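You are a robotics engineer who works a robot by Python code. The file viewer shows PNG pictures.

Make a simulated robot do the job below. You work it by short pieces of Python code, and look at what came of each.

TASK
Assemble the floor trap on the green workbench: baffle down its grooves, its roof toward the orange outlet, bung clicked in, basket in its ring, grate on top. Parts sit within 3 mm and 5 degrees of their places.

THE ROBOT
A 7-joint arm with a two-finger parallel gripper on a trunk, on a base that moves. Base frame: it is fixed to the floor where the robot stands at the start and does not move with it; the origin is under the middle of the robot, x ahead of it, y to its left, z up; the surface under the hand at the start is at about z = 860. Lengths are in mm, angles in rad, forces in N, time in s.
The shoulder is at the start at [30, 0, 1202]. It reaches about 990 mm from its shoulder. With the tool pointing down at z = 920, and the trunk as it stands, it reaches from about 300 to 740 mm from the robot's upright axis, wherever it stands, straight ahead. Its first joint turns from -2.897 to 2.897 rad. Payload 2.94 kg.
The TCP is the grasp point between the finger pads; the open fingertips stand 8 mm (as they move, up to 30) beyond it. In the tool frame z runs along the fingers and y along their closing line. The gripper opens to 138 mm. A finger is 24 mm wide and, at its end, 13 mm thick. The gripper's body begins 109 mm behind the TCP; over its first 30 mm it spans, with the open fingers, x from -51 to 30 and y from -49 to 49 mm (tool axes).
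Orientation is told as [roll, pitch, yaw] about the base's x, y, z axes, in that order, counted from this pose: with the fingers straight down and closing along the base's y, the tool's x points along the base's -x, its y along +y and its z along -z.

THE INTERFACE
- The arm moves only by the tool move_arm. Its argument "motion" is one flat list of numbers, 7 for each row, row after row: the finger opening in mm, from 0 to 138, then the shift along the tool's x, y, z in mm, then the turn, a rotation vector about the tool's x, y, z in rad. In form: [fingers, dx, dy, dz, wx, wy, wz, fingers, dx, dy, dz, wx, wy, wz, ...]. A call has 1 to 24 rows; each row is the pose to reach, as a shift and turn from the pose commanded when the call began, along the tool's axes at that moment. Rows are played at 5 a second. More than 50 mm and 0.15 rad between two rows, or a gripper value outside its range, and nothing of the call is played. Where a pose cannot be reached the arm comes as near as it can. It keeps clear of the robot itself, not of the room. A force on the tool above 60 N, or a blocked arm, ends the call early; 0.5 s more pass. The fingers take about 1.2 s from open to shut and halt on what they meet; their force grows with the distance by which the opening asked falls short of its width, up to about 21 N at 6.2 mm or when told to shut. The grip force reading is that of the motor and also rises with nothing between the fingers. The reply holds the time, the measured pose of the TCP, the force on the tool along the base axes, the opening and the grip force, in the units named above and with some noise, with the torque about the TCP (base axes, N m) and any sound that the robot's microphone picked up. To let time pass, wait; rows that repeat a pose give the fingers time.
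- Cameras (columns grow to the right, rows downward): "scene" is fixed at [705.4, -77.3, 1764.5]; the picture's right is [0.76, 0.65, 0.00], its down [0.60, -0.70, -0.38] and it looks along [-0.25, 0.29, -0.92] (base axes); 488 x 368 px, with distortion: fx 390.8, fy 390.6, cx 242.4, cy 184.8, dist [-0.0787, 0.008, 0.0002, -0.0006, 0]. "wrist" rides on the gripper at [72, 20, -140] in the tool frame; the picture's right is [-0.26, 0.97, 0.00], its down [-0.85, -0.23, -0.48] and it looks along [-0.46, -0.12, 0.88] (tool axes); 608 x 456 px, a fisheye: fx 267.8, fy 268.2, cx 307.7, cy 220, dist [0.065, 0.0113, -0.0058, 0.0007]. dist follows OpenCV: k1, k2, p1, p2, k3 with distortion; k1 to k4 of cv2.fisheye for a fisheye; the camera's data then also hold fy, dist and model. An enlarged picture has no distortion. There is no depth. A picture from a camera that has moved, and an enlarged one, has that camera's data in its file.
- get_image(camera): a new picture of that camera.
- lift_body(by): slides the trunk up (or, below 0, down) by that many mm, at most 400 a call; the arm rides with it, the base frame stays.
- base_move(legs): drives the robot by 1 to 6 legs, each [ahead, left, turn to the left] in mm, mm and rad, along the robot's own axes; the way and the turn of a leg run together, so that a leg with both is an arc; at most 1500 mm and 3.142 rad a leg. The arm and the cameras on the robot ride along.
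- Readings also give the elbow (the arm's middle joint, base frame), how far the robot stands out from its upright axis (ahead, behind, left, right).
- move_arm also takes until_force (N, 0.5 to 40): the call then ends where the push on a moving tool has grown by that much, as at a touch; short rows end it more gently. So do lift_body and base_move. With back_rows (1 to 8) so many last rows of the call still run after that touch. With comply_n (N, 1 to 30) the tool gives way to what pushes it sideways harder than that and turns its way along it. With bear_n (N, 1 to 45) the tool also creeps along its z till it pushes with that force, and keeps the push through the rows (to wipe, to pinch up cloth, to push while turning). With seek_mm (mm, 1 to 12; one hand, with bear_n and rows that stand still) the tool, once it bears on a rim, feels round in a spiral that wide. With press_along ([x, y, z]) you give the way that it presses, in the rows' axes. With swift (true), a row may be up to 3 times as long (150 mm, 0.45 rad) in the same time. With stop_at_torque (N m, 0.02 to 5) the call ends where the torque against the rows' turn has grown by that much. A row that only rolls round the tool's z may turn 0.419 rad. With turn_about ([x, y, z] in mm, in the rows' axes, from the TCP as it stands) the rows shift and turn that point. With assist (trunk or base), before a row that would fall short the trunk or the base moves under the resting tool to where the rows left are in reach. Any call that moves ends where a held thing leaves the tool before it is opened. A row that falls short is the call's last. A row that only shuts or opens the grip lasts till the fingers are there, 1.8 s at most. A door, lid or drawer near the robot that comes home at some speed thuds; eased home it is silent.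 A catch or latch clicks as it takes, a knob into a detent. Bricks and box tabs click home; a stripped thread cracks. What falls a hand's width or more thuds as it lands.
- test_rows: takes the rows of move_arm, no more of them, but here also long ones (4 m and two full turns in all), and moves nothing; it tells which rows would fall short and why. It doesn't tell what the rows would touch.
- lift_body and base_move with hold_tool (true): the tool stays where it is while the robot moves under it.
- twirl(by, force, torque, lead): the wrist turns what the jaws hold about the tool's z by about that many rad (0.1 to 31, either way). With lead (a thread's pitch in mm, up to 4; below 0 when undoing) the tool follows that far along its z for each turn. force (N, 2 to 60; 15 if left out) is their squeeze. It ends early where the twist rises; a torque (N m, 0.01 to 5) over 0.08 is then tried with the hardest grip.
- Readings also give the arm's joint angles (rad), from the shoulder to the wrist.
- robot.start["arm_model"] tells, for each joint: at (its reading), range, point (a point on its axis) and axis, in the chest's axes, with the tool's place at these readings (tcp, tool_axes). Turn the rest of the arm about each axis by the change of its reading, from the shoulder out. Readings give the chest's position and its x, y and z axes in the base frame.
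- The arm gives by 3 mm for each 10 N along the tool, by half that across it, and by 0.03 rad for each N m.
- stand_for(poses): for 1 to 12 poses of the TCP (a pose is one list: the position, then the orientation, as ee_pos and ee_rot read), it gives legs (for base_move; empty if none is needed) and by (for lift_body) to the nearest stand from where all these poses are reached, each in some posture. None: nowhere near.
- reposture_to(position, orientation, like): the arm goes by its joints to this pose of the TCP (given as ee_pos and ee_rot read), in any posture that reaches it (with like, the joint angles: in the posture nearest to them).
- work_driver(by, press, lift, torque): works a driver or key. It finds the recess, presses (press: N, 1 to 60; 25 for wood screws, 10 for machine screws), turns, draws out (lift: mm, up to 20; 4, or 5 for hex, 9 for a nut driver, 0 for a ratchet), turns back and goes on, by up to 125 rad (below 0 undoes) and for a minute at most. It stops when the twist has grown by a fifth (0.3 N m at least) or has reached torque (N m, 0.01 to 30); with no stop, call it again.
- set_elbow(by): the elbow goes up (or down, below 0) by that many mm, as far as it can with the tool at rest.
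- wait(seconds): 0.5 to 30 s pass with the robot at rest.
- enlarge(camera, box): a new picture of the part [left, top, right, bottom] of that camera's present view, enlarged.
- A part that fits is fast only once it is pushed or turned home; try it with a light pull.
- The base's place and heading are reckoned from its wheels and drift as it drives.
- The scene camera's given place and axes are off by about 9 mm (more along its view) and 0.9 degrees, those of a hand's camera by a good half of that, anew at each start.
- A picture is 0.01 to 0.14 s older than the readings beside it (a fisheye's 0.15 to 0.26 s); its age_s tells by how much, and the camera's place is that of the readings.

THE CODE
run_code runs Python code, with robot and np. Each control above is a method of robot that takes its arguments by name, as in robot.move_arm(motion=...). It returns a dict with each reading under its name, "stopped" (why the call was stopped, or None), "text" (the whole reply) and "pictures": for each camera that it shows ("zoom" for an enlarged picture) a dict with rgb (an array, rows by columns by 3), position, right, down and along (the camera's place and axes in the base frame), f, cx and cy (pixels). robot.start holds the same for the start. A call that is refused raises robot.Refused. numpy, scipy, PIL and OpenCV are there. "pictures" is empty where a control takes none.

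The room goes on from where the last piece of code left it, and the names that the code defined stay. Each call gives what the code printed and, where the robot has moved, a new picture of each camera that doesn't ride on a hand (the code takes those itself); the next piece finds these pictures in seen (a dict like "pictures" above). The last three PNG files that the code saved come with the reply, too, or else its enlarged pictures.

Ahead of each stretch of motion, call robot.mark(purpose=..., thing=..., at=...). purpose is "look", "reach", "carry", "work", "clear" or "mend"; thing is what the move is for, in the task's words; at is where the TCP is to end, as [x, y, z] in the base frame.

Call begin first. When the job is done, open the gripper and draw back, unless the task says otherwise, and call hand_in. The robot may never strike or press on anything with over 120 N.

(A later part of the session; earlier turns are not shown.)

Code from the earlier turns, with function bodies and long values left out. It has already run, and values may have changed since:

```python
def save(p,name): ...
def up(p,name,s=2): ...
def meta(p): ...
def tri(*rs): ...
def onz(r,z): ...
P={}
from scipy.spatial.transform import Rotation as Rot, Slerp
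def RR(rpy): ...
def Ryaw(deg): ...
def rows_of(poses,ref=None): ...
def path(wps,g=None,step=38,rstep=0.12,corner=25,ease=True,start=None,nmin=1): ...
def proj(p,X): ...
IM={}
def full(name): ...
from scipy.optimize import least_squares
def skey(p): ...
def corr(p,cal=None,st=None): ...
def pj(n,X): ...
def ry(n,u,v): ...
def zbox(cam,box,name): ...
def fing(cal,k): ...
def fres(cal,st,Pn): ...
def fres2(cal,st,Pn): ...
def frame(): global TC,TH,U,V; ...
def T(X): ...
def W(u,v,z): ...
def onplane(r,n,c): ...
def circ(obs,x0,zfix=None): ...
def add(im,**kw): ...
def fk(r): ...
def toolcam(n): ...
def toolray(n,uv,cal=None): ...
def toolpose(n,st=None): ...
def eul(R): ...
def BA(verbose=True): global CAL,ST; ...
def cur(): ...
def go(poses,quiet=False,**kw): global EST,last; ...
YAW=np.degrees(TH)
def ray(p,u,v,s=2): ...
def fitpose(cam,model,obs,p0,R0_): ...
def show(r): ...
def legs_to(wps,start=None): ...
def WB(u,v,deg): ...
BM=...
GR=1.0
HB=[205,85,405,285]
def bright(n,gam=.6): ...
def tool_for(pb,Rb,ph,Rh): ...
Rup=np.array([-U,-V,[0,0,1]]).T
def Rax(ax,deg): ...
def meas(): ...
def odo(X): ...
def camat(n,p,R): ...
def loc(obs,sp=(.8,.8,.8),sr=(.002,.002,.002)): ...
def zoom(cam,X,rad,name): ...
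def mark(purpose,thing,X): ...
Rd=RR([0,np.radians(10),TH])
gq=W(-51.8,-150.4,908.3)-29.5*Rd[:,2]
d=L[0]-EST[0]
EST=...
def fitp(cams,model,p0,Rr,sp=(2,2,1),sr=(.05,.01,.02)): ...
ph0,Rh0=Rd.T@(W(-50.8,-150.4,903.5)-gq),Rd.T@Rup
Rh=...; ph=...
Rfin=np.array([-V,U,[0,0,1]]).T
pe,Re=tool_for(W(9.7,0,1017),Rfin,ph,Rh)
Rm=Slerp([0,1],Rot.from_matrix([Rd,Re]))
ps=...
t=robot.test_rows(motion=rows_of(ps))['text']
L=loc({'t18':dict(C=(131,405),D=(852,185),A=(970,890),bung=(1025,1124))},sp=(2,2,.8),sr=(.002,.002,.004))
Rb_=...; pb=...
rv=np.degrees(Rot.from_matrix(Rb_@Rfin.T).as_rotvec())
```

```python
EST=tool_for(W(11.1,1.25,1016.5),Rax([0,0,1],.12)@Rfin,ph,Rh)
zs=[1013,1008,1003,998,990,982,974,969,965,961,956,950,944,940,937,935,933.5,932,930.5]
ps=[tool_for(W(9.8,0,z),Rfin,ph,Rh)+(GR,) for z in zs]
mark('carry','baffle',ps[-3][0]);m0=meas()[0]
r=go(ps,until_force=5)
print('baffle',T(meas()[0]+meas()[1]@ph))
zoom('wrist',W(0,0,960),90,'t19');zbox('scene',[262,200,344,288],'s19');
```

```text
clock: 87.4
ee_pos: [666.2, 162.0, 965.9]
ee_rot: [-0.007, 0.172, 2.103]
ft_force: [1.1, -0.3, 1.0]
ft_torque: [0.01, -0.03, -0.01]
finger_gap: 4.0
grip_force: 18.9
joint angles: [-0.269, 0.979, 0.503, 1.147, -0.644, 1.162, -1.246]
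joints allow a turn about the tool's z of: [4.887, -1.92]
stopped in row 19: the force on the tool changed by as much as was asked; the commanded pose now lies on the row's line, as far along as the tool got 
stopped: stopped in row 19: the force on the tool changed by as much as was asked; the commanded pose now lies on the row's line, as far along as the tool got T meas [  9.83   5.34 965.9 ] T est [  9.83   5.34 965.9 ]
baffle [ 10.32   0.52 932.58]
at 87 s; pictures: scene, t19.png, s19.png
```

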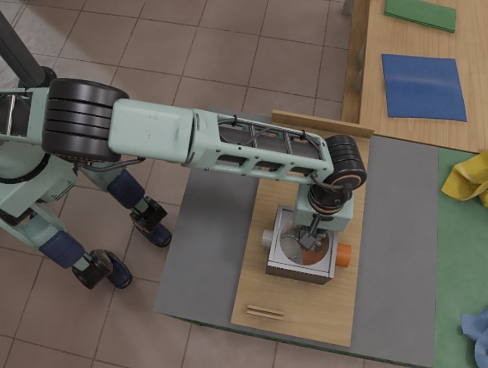

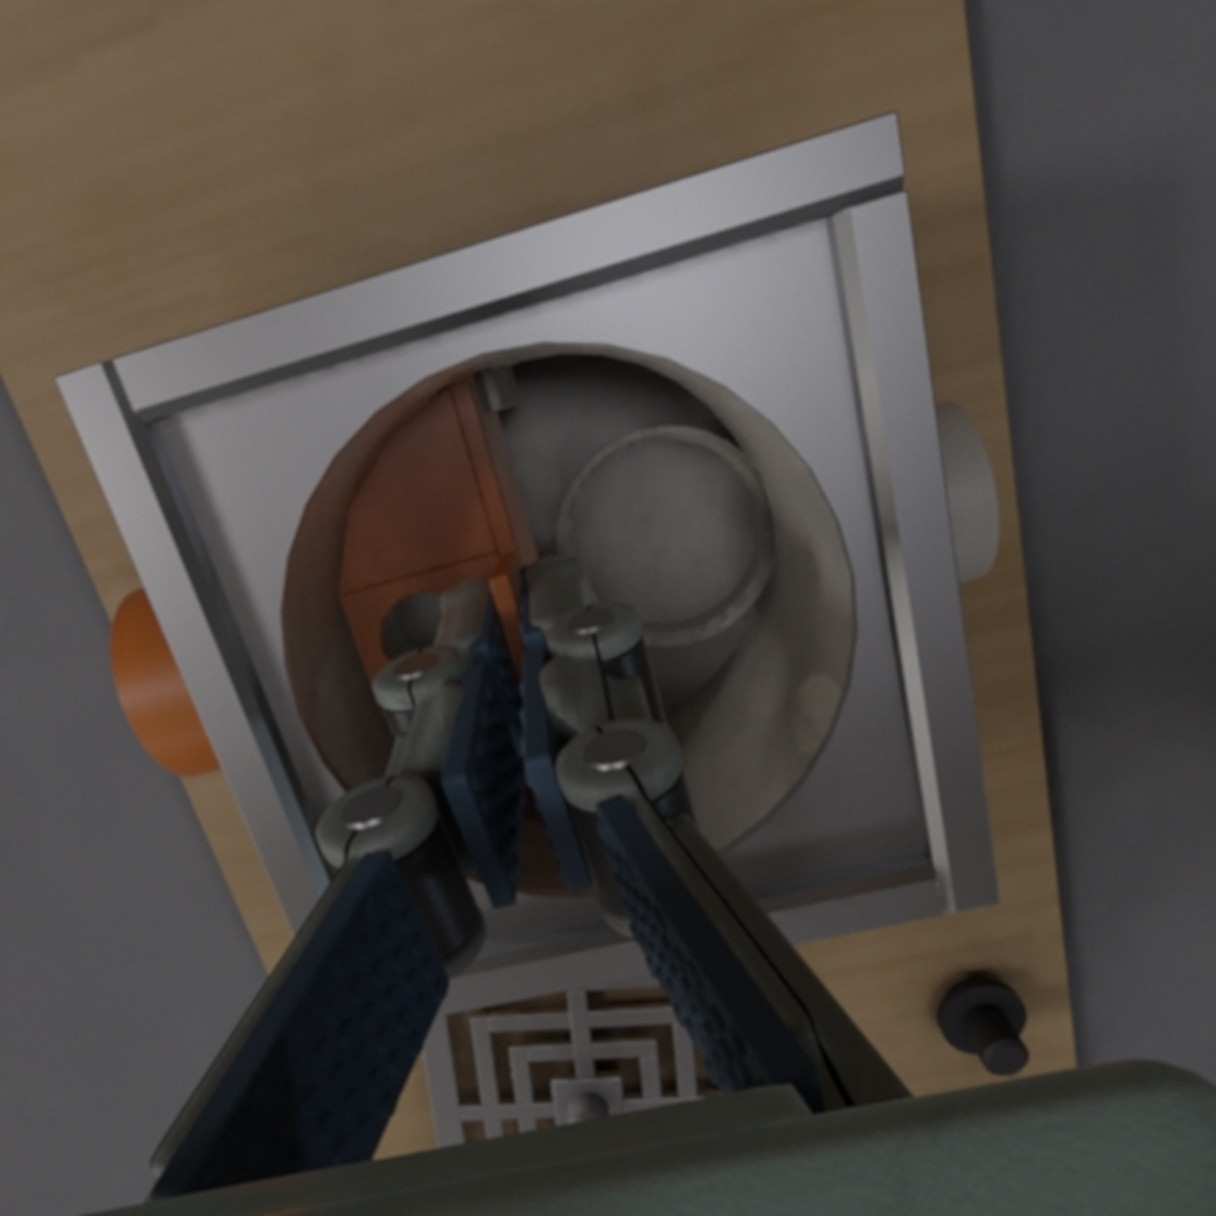

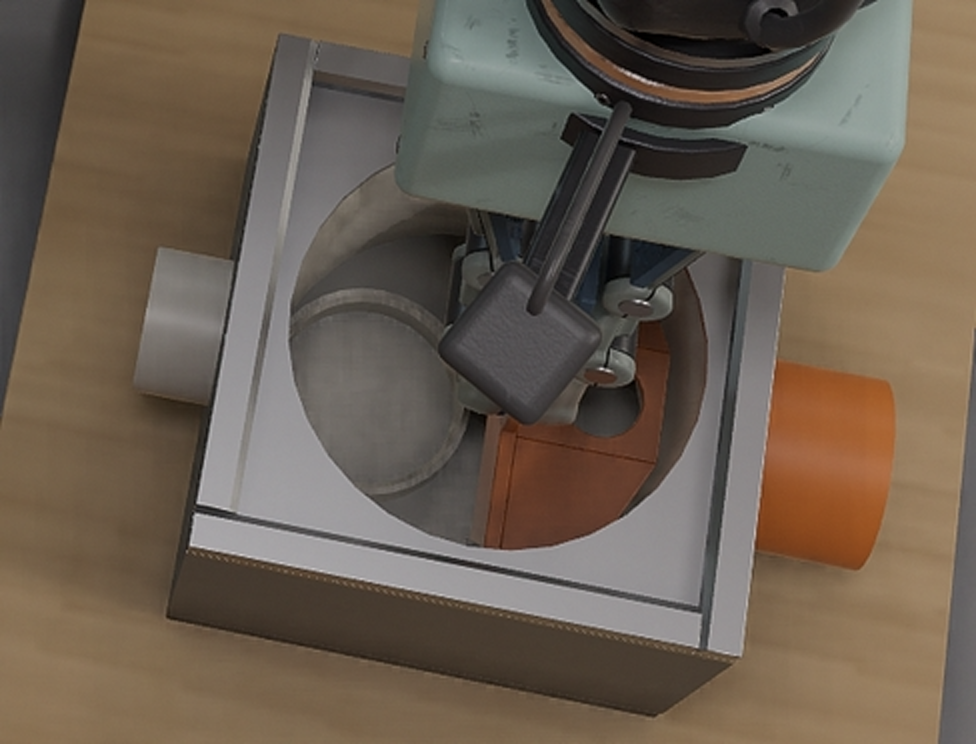

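```python
L=loc({'t19':dict(C=(55,378),D=(896,112),A=(1000,903),bung=(1006,1055))},sp=(2,2,.8),sr=(.002,.002,.004))
print('baffle',T(L[0]+L[1]@ph))
bf=circ(dict(zc=[(203,603),(336,603)],wb=[(138,487),(274,487)],k1=[(112,796),(75,952)],k2=[(820,975),(701,1090)],t18=[(959,1093),(1052,1088)]),[511,263,877,13])
print('knob base',T(onplane(ry('k2',739,1075),V,W(0,180.1-6.5,0))),'flange under',T(onplane(ry('k2',679,1090),V,W(0,180.1-13.6,0))))
print('knob width',np.linalg.norm(onz(ry('zc',242,566),892)-onz(ry('zc',309,570),892)),'basket knob',np.linalg.norm(onz(ry('zc',377,138),942)-onz(ry('zc',460,145),942)),'grate knob',np.linalg.norm(onz(ry('ze',459,336),886)-onz(ry('ze',530,342),886)))
EST=L;pc,Rc=L;Rv=Ryaw(YAW)
bg=W(-88.3,180.1,906.5)
ps=[(pc,Rc,16),(pc+[0,0,10],Rc,16),(pc+[0,0,30],Rc,16)]
ps+=path([(pc+[0,0,62]+6*V,Rax([0,0,1],-8)@Rc,22),(W(-80,168,1022),Rax([0,0,1],8)@Rv,30),(bg+[0,0,42],Rv,30)],g=16,start=ps[-1][:2],step=30,rstep=.12,corner=20)
t=robot.test_rows(motion=rows_of(ps))['text'];print(len(ps),t)
if t.startswith('every'):
    mark('reach','bung',bg);r=go(ps)
    zoom('wrist',W(-70,180,890),95,'k20');zbox('scene',[262,200,344,288],'s20');zoom('wrist',W(-30,30,960),90,'t20')
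```

```text
loc [ 0.43 -1.11 -1.26] [ 1.98  1.39 -0.3 ] res [ 0.7  0.9  0.4 -0.7 -1.3 -2.   0.1  2.5]
tool T [  8.75   4.37 966.03] [ -0.58   9.7  119.12]
baffle [  9.35  -0.36 932.7 ]
circle [511.04 256.65 884.69] T [-90.38 173.28 884.69] r 15.05 res 12.47
knob base [-85.53 173.6  876.05] flange under [-85.41 166.5  871.55]
knob width 13.538660059196328 basket knob 16.411427960727053 grate knob 14.262829681678989
19 every row is in reach
clock: 91.9
ee_pos: [492.0, 263.6, 947.3]
ee_rot: [-0.001, 0.004, 0.534]
ft_force: [-0.3, -0.2, 0.4]
ft_torque: [0.01, 0.06, 0.01]
finger_gap: 28.1
grip_force: 0.1
joint angles: [-0.579, 0.757, 0.274, 1.557, -0.248, 0.867, 0.412]
joints allow a turn about the tool's z of: [3.491, -4.014] 
stopped: None T meas [-88.2  181.58 947.3 ] T est [-88.3 180.1 948.5]
at 92 s; pictures: scene, k20.png, s20.png, t20.png
```

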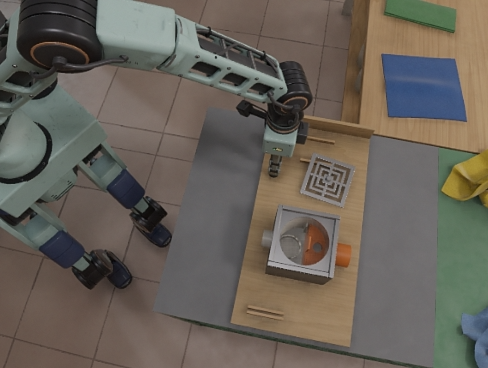

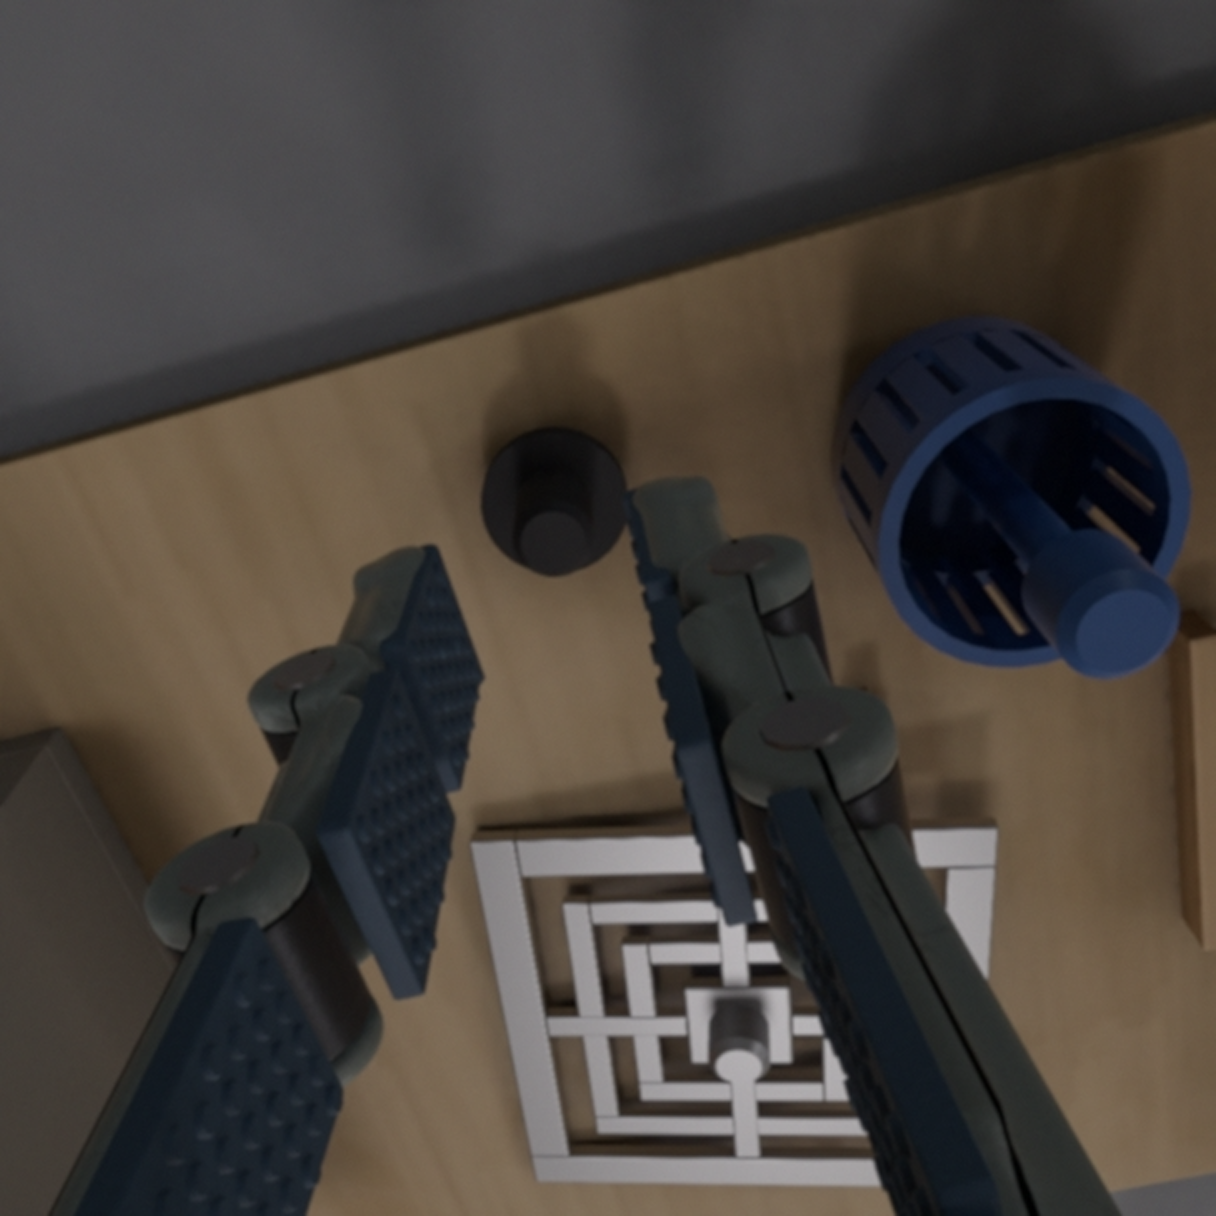

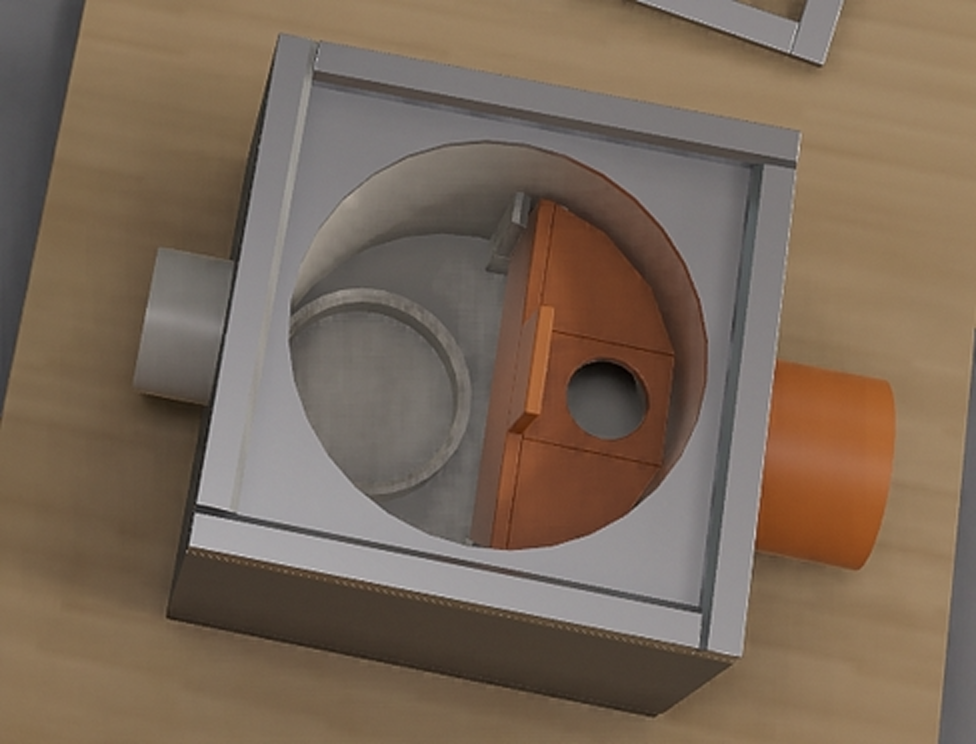

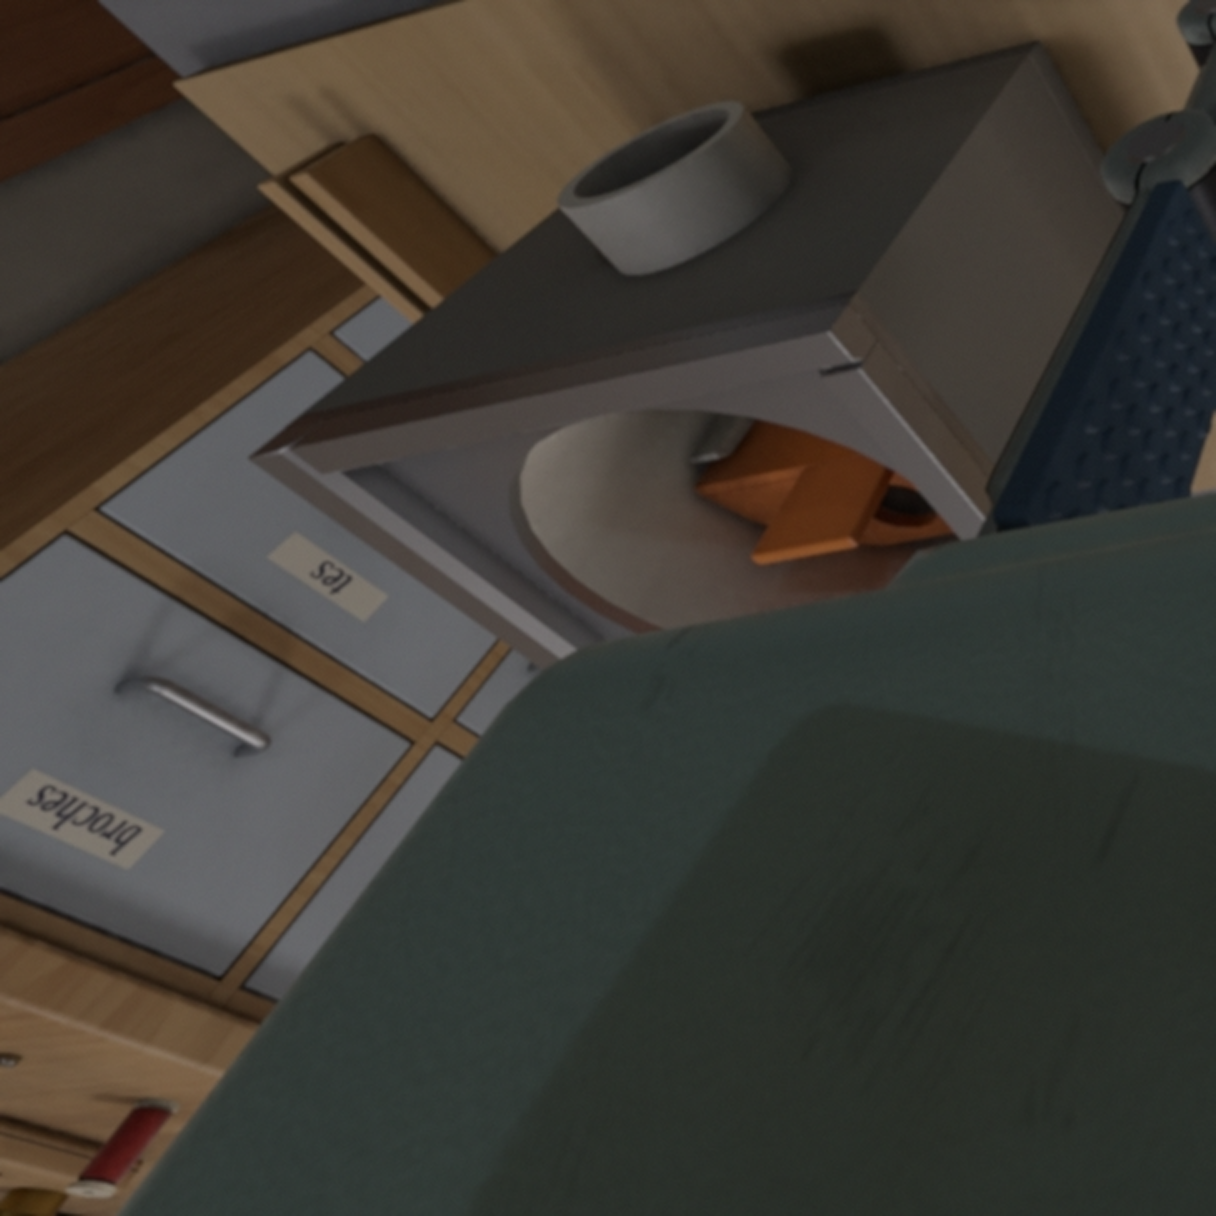

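```python
L=loc({'k20':dict(bung=(553,540),bask=(1121,632),g4=(471,843),g1=(997,830),g3=(537,1181),Ab=(59,728),gk=(740,1066)),'t20':dict(A=(831,332),D=(252,458))},sp=(2,2,.8),sr=(.002,.002,.004))
pb,Rb_=fitp([(camat('t20',*L),dict(tLb=(859,542),tRb=(752,556),pRb=(695,487))),(corr(IM['s20']),dict(r5=(555,204),pLb=(540,200),r3=(660,465),r2=(674,355),r4=(522,438),tLb=(540,306),tLf=(555,308),tRb=(525,414),tRf=(540,417)))],BM,W(9.8,0,933),Rfin,sp=(2,2,2),sr=(.05,.05,.02))
rv=np.degrees(Rot.from_matrix(Rb_@Rfin.T).as_rotvec());print('baffle',T(pb),rv@U,rv@V,rv[2])
HOLE=pb+Rb_@[0,21.6,0];print('hole',T(HOLE),T(onz(ry('s20',608,399),HOLE[2])))
d=L[0]-EST[0];print(d)
if np.linalg.norm(d)<4:
    EST=L;bg=W(-89.8,180.1,906.8);mark('reach','bung',bg);GB=7.5
    ps=path([(bg+[0,0,24],Rv,28),(bg,Rv,28)],g=28,step=12,corner=8)
    r=go(ps+[(bg,Rv,GB)])
    zbox('wrist',[255,140,345,230],'h8');bright('h8')
```

```text
loc [-0.53 -0.98 -1.43] [-2.16  1.25  2.53] res [ 1.9  2.2 -0.6 -0.3 -0.2  1.4 -0.6 -2.4  1.6 -1.2  0.6 -0.5 -1.2 -0.4 -0.8  0.2 -0.5 -0.1]
tool T [-90.24 180.6  947.26] [-0.22  0.25 29.45]
fit [ 1.13  0.18 -0.14] [-1.49  2.42 -0.14] res [-6.2 -4.   1.7  0.5  0.5 -0.   0.2 -1.1  0.1 -0.6  0.2  2.1 -0.   1.1  0.1  0.2  1.8 -0.9  0.2 -0.1  1.7 -1.6  0.3 -1.8]
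baffle [ 10.87  -0.4  932.86] -0.1105815745502879 2.839604678081681 -0.13896161889725026
hole [ 32.44  -0.45 931.79] [ 33.07  -0.5  931.79]
[-1.94 -0.51 -1.24]
clock: 93.8
ee_pos: [494.3, 263.3, 909.5]
ee_rot: [0.001, -0.005, 0.536]
ft_force: [0.7, -0.2, 3.1]
ft_torque: [-0.01, -0.03, 0.01]
finger_gap: 13.8
grip_force: 12.9
joint angles: [-0.59, 0.819, 0.255, 1.569, -0.265, 0.784, 0.422]
joints allow a turn about the tool's z of: [3.491, -4.014] 
stopped: None T meas [-86.37 180.15 909.5 ] T est [-89.8 180.1 906.8]
at 94 s; pictures: scene, h8.png
```

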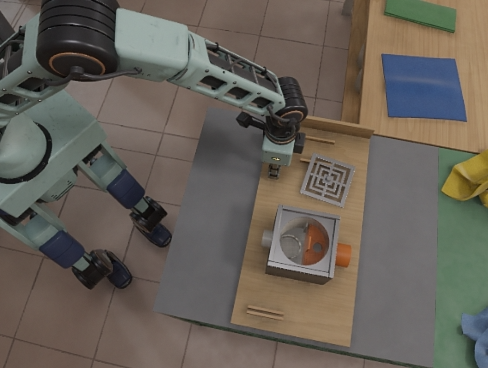

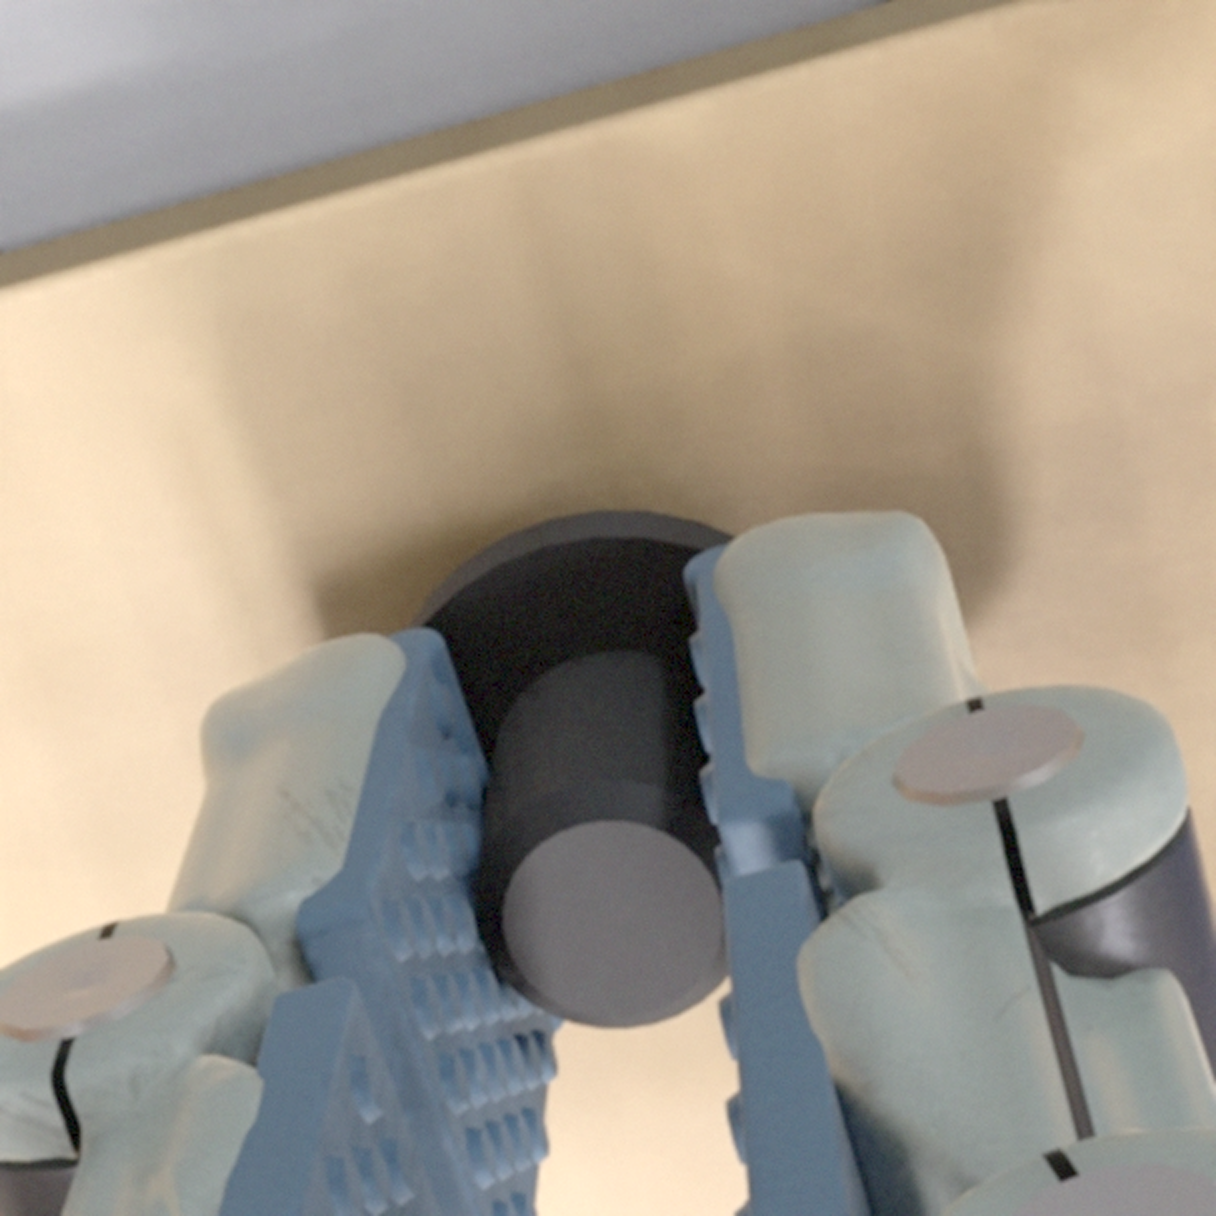

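```python
o,d=toolray('h8',(615,924));kb=o+d*(14.5-o[2])/d[2];print('knob top in tool',kb)
bh=np.r_[kb[:2],42.]   # plug's lower end in the tool
Rp=Rax(V,2.0)@Rv
def bungtool(h): return W(32.7,-.5,931.7)-h*Rp[:,2]-Rp@bh
pe=bungtool(42);print(T(pe))
ps=[(bg+[0,0,6],Rv,GB),(bg+[0,0,22],Rv,GB)]
ps+=path([(W(-80,160,1028),Rv,GB),(W(28,8,1034),Rp,GB),(pe,Rp,GB)],g=GB,start=ps[-1][:2],step=27,corner=24)
mark('carry','bung',bungtool(-7));r=go(ps)
zoom('wrist',W(0,0,965),100,'t21');zbox('wrist',[255,125,345,215],'h9');bright('h9');zbox('scene',[262,200,344,288],'s21');
```

```text
knob top in tool [-0.68 -0.52 14.5 ]
[  34.95    0.02 1015.67]
clock: 97.2
ee_pos: [690.6, 169.6, 1016.5]
ee_rot: [0.0, 0.03, 0.537]
ft_force: [0.5, -0.1, 0.3]
ft_torque: [-0.03, 0.05, 0.01]
finger_gap: 13.8
grip_force: 13.1
joint angles: [-0.344, 1.028, 0.278, 0.81, -0.243, 1.36, 0.016]
joints allow a turn about the tool's z of: [3.142, -3.142] 
stopped: None T meas [  34.69   -0.57 1016.5 ] T est [  34.95    0.02 1015.67]
at 97 s; pictures: scene, t21.png, h9.png, s21.png
```

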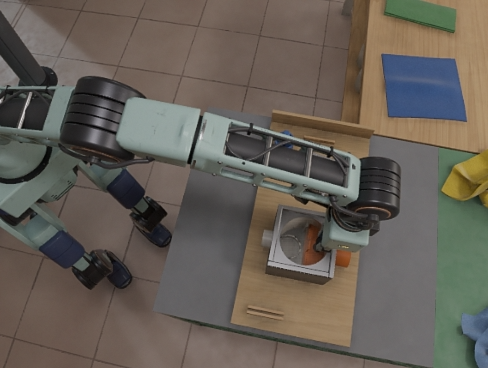

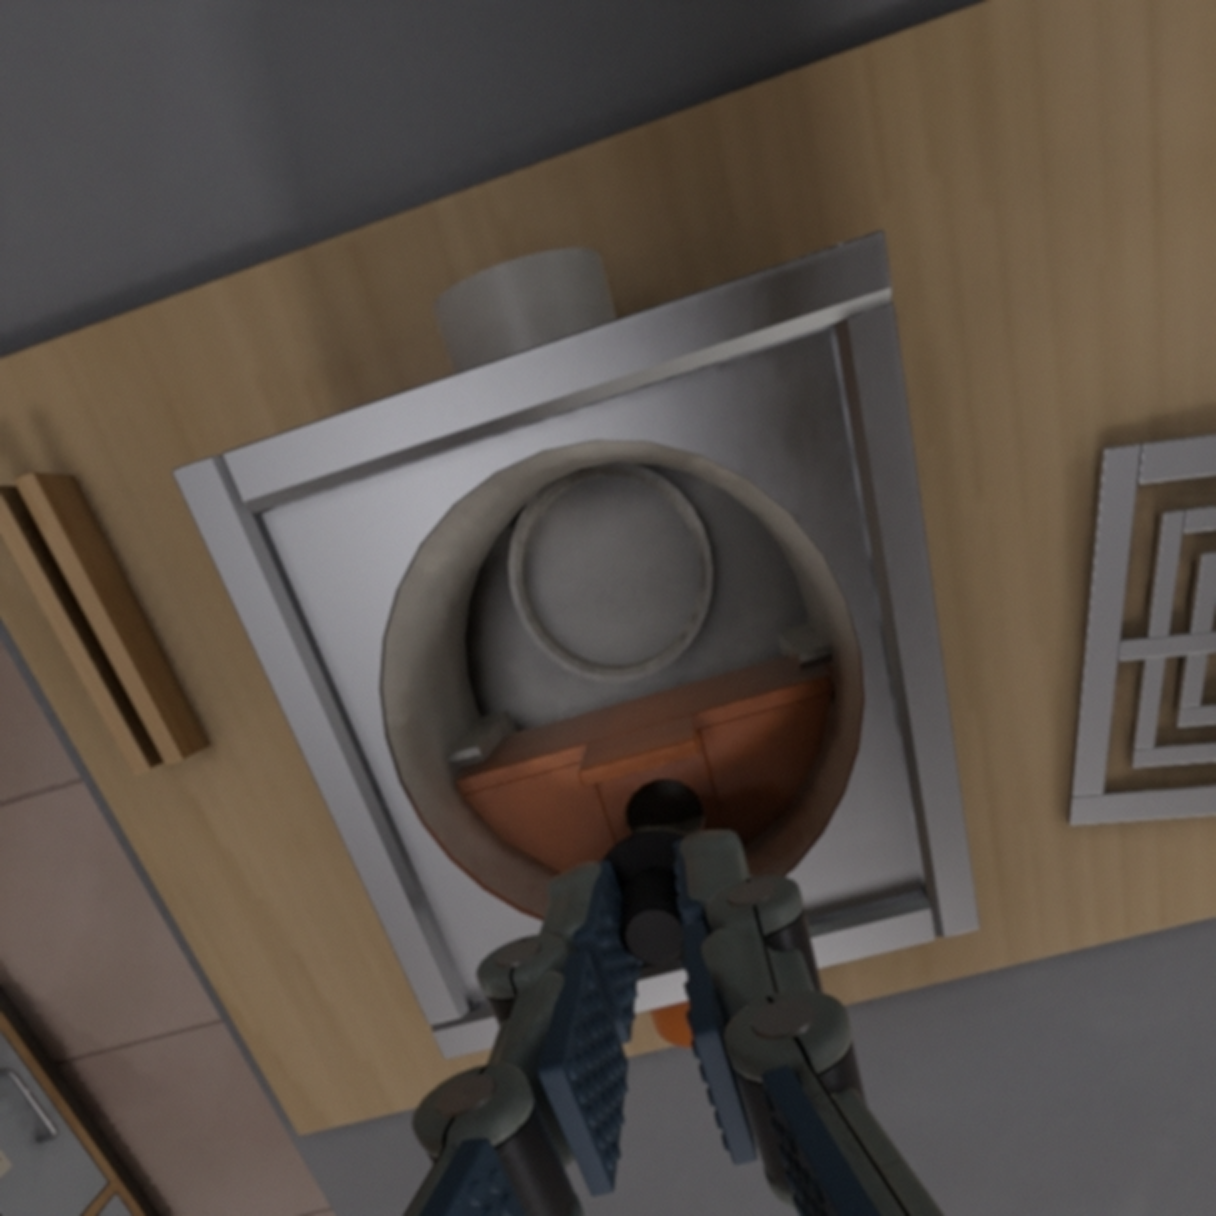

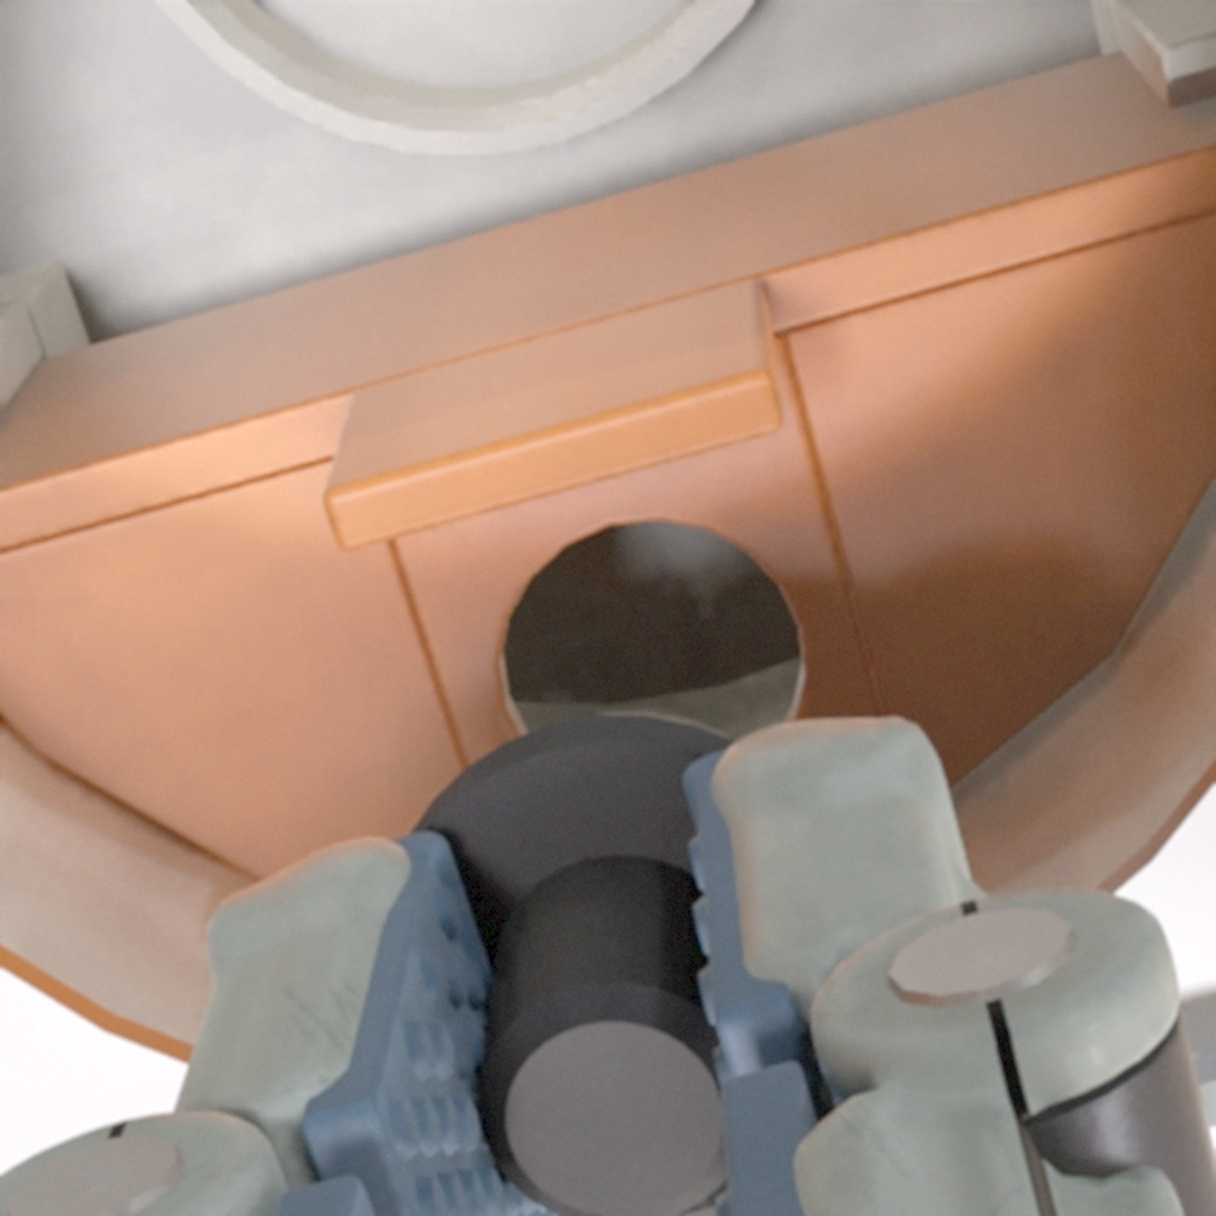

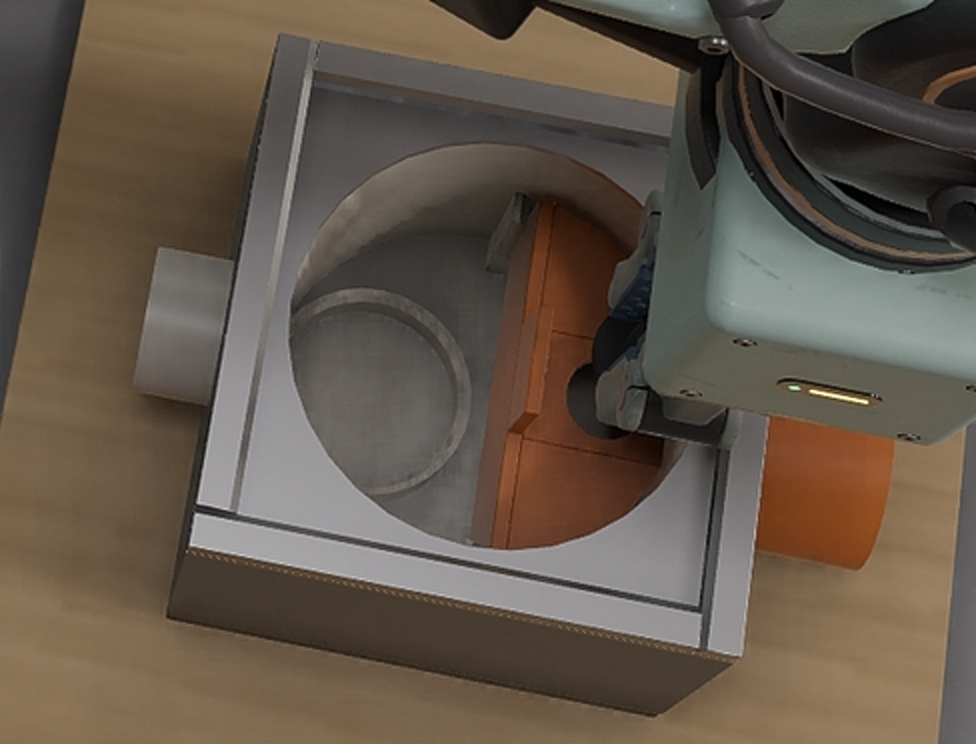

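```python
L=loc({'t21':dict(A=(885,230),B=(979,931),C=(447,1060),D=(173,471),g4=(1103,448),g3=(1070,826))},sp=(2,2,.8),sr=(.002,.002,.004))
def circ2(rays,x0,zfix=None,rfix=None):
    def f(x): return [np.linalg.norm(onz(r_,x[2] if zfix is None else zfix)[:2]-x[:2])-(x[3] if rfix is None else rfix) for r_ in rays]
    s=least_squares(f,x0);x=s.x.copy()
    if zfix is not None:x[2]=zfix
    return x,np.abs(s.fun).max()
c9=camat('h9',*L)
x,e=circ2([ray(c9,*uv) for uv in [(499,665),(806,662),(655,519),(545,563),(765,567),(523,733)]]+[ry('s20',*uv) for uv in [(566,396),(650,402),(605,357),(611,440)]],np.r_[HOLE,10.7]);print('hole',T(x[:3]),x[3],e);HOLE=x[:3]
o,d=toolray('h9',(616,1122));print('knob top',onz((o,d),14.5))
print('flange',circ2([toolray('h8',uv) for uv in [(430,622),(500,564),(615,538),(698,550)]],[0,0,31,13.6],zfix=31,rfix=13.6))
print('knob base',circ2([toolray('h9',uv) for uv in [(497,950),(550,878),(630,855),(690,873)]],[0,0,31,6.8],zfix=31,rfix=6.8))
print('plug end',T(L[0]+L[1]@bh))
c=camat('t21',*L)
x,e=circ2([ray(c,*uv) for uv in [(507,570),(716,570),(612,680)]]+[ry('s20',*uv) for uv in [(362,289),(471,390),(385,494),(292,315)]]+[ry('gr1',*uv) for uv in [(820,371),(1147,40),(515,172),(610,301),(1050,277)]],[655,137,889,28]);print('ring',T(x[:3]),x[3],e);RING=x[:3]
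```

```text
loc [-0.49 -2.93  0.56] [2.35 0.58 1.18] res [-1.5  1.3  1.4 -1.7 -1.  -0.3 -1.2 -0.4  2.8  2.2  0.8 -1.6]
tool T [  34.35   -1.73 1016.97] [ 0.12  1.76 29.43]
hole [ 32.96  -0.43 932.06] 10.562689157643513 0.345438810886753
knob top [-0.63 -0.5  14.5 ]
flange (array([ 0.01, -0.11, 31.  , 13.6 ]), np.float64(0.12110368179262032))
knob base (array([ 0.44, -0.11, 31.  ,  6.8 ]), np.float64(0.12839878064367305))
plug end [ 33.74  -2.17 974.96]
ring [-24.88  -0.06 890.18] 28.17774422401983 0.699012635071
at 97 s; pictures: none, as the robot has not moved
```

```python
EST=L;bh=np.array([0.1,-.05,42.])
def bungtool(h): return HOLE-h*Rp[:,2]-Rp@bh
mark('work','bung',bungtool(-7))
r=go([(bungtool(h),Rp,GB) for h in (38,32,24,16,9,4,1,-1,-3,-5,-7,-8.5,-10,-11.5,-13,-14.5)],until_force=20)
print('plug end below roof',(meas()[0]+meas()[1]@bh-HOLE)@Rp[:,2])
zbox('wrist',[255,125,345,215],'h10');bright('h10');zoom('wrist',W(0,0,965),95,'t22');
```

```text
clock: 101.0
ee_pos: [691.0, 171.1, 967.4]
ee_rot: [0.0, 0.029, 0.536]
ft_force: [-2.8, -2.0, 16.7]
ft_torque: [-0.09, 0.12, 0.01]
finger_gap: 13.8
grip_force: 21.2
joint angles: [-0.347, 1.079, 0.265, 0.855, -0.248, 1.264, 0.024]
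joints allow a turn about the tool's z of: [3.316, -3.316]
heard: snap 
stopped: None T meas [ 35.8    0.52 967.4 ] T est [ 34.02  -0.38 959.54]
plug end below roof 6.581924637705659
at 101 s; pictures: scene, h10.png, t22.png
```

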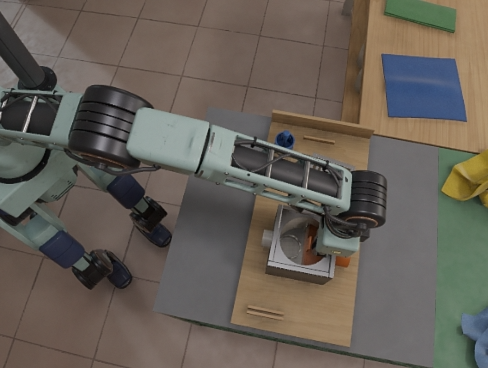

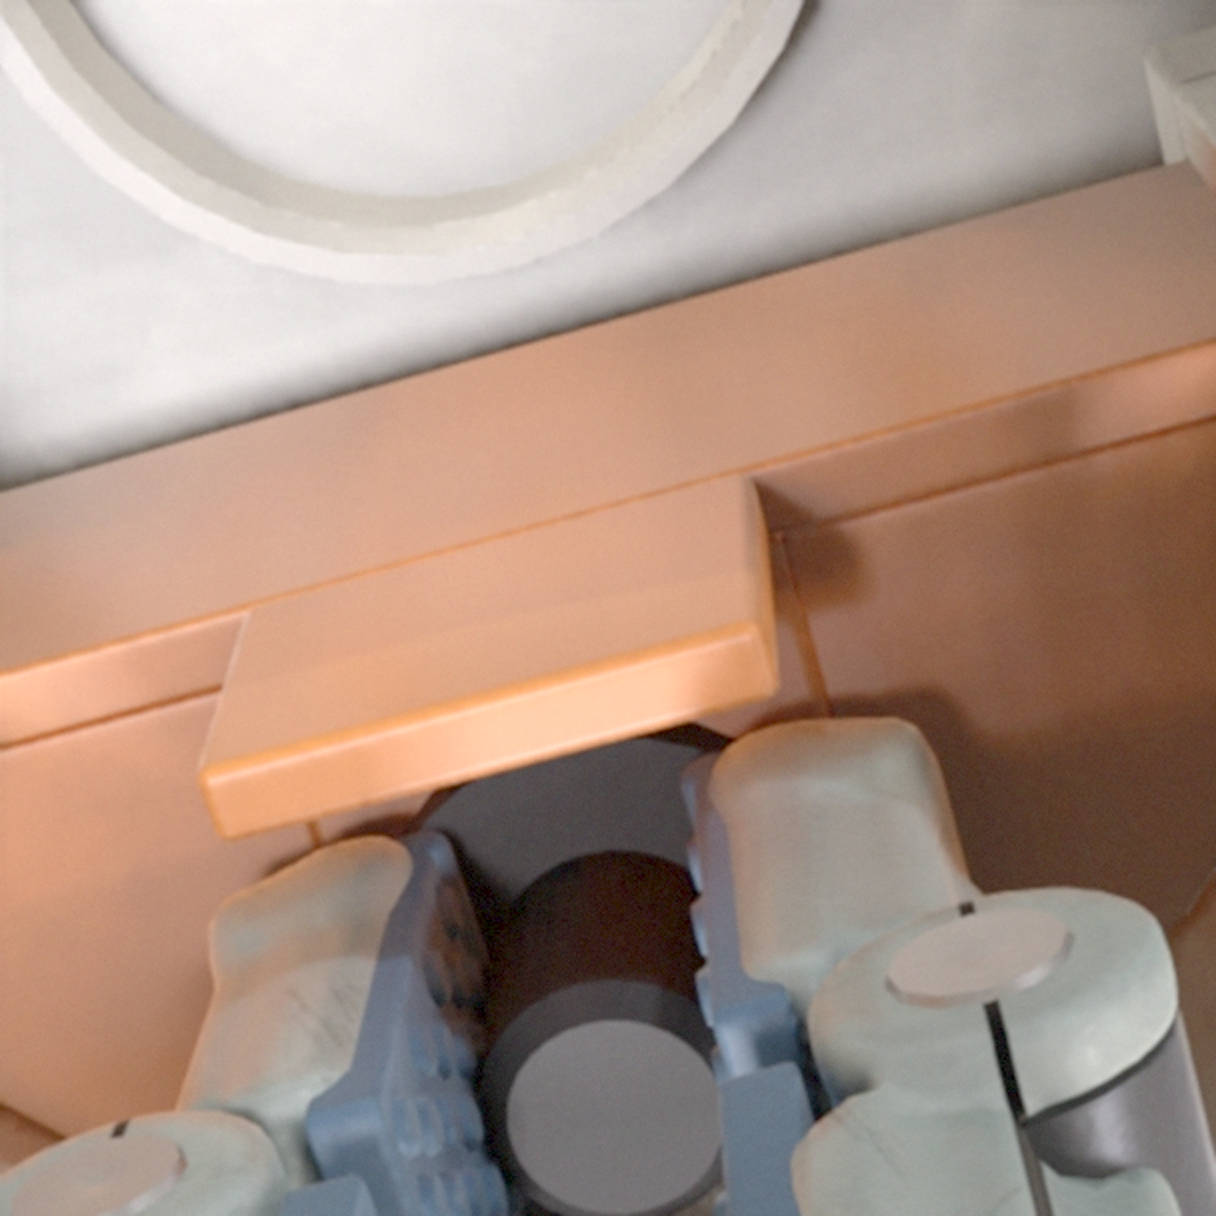

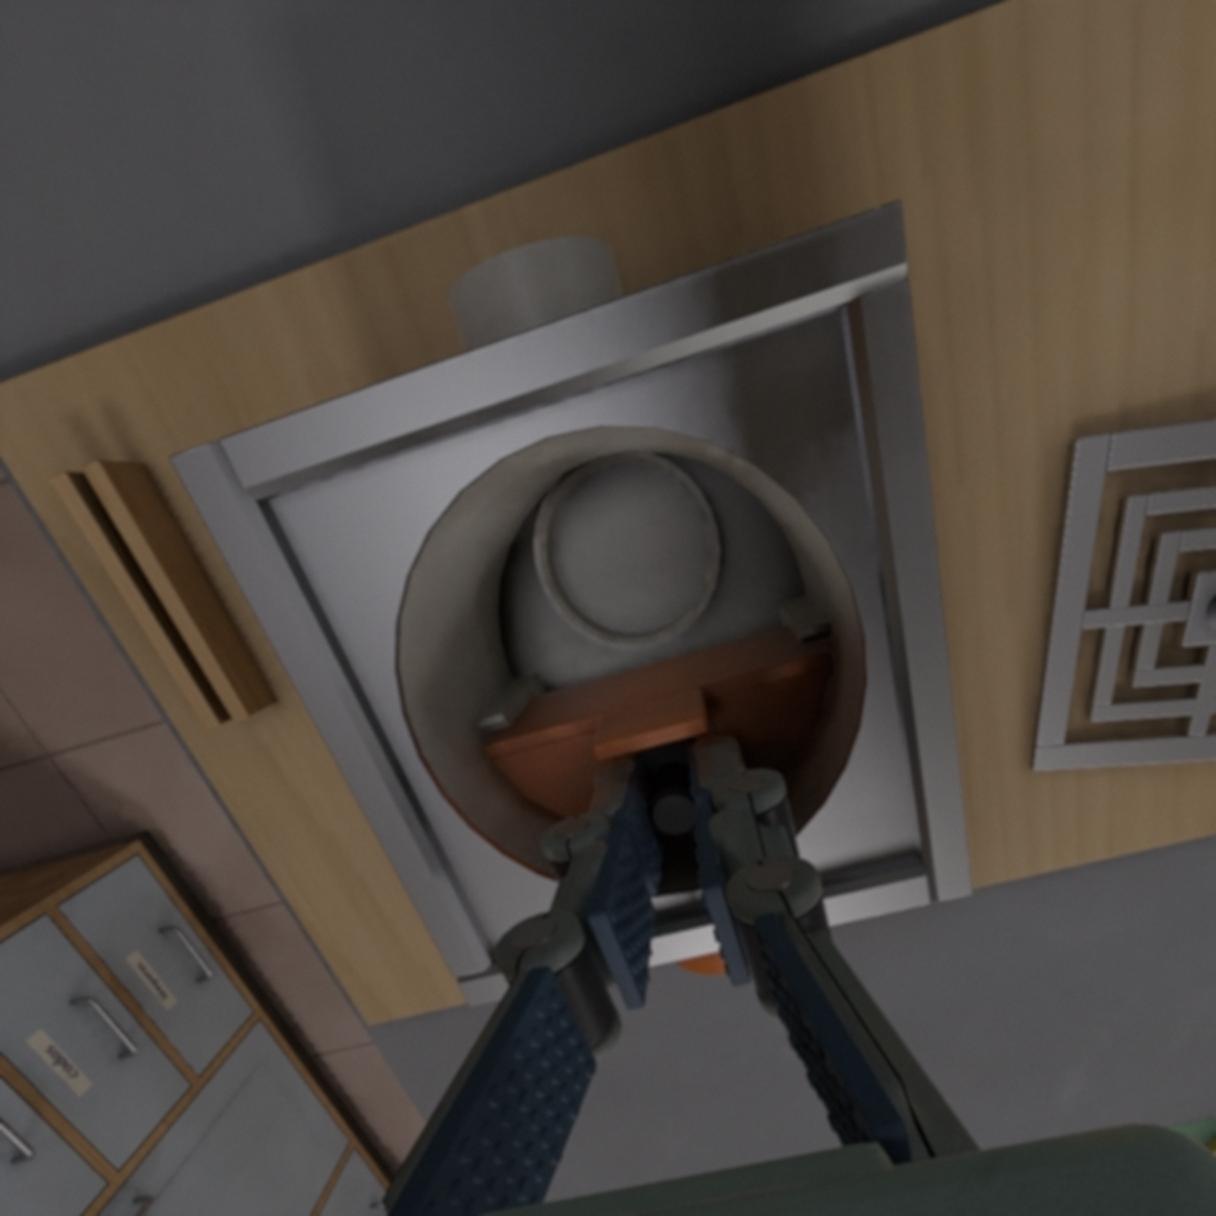

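```python
mark('work','bung',bungtool(-3.5))
r=go([(bungtool(h),Rp,GB) for h in (-11,-8,-6,-4.5,-3.5)])
print('plug end below roof level',(meas()[0]+meas()[1]@bh-HOLE)@Rp[:,2])
zbox('wrist',[255,125,345,215],'h11');bright('h11')
```

```text
clock: 102.3
ee_pos: [691.1, 171.2, 967.9]
ee_rot: [0.001, 0.037, 0.535]
ft_force: [-3.7, -3.3, -1.1]
ft_torque: [-0.09, 0.1, 0.05]
finger_gap: 13.8
grip_force: 20.7
joint angles: [-0.347, 1.079, 0.265, 0.85, -0.246, 1.276, 0.024]
joints allow a turn about the tool's z of: [3.316, -3.142] 
stopped: None T meas [ 35.94   0.56 967.9 ] T est [ 34.4   -0.38 970.53]
plug end below roof level 6.07731846412481
at 102 s; pictures: scene, h11.png
```

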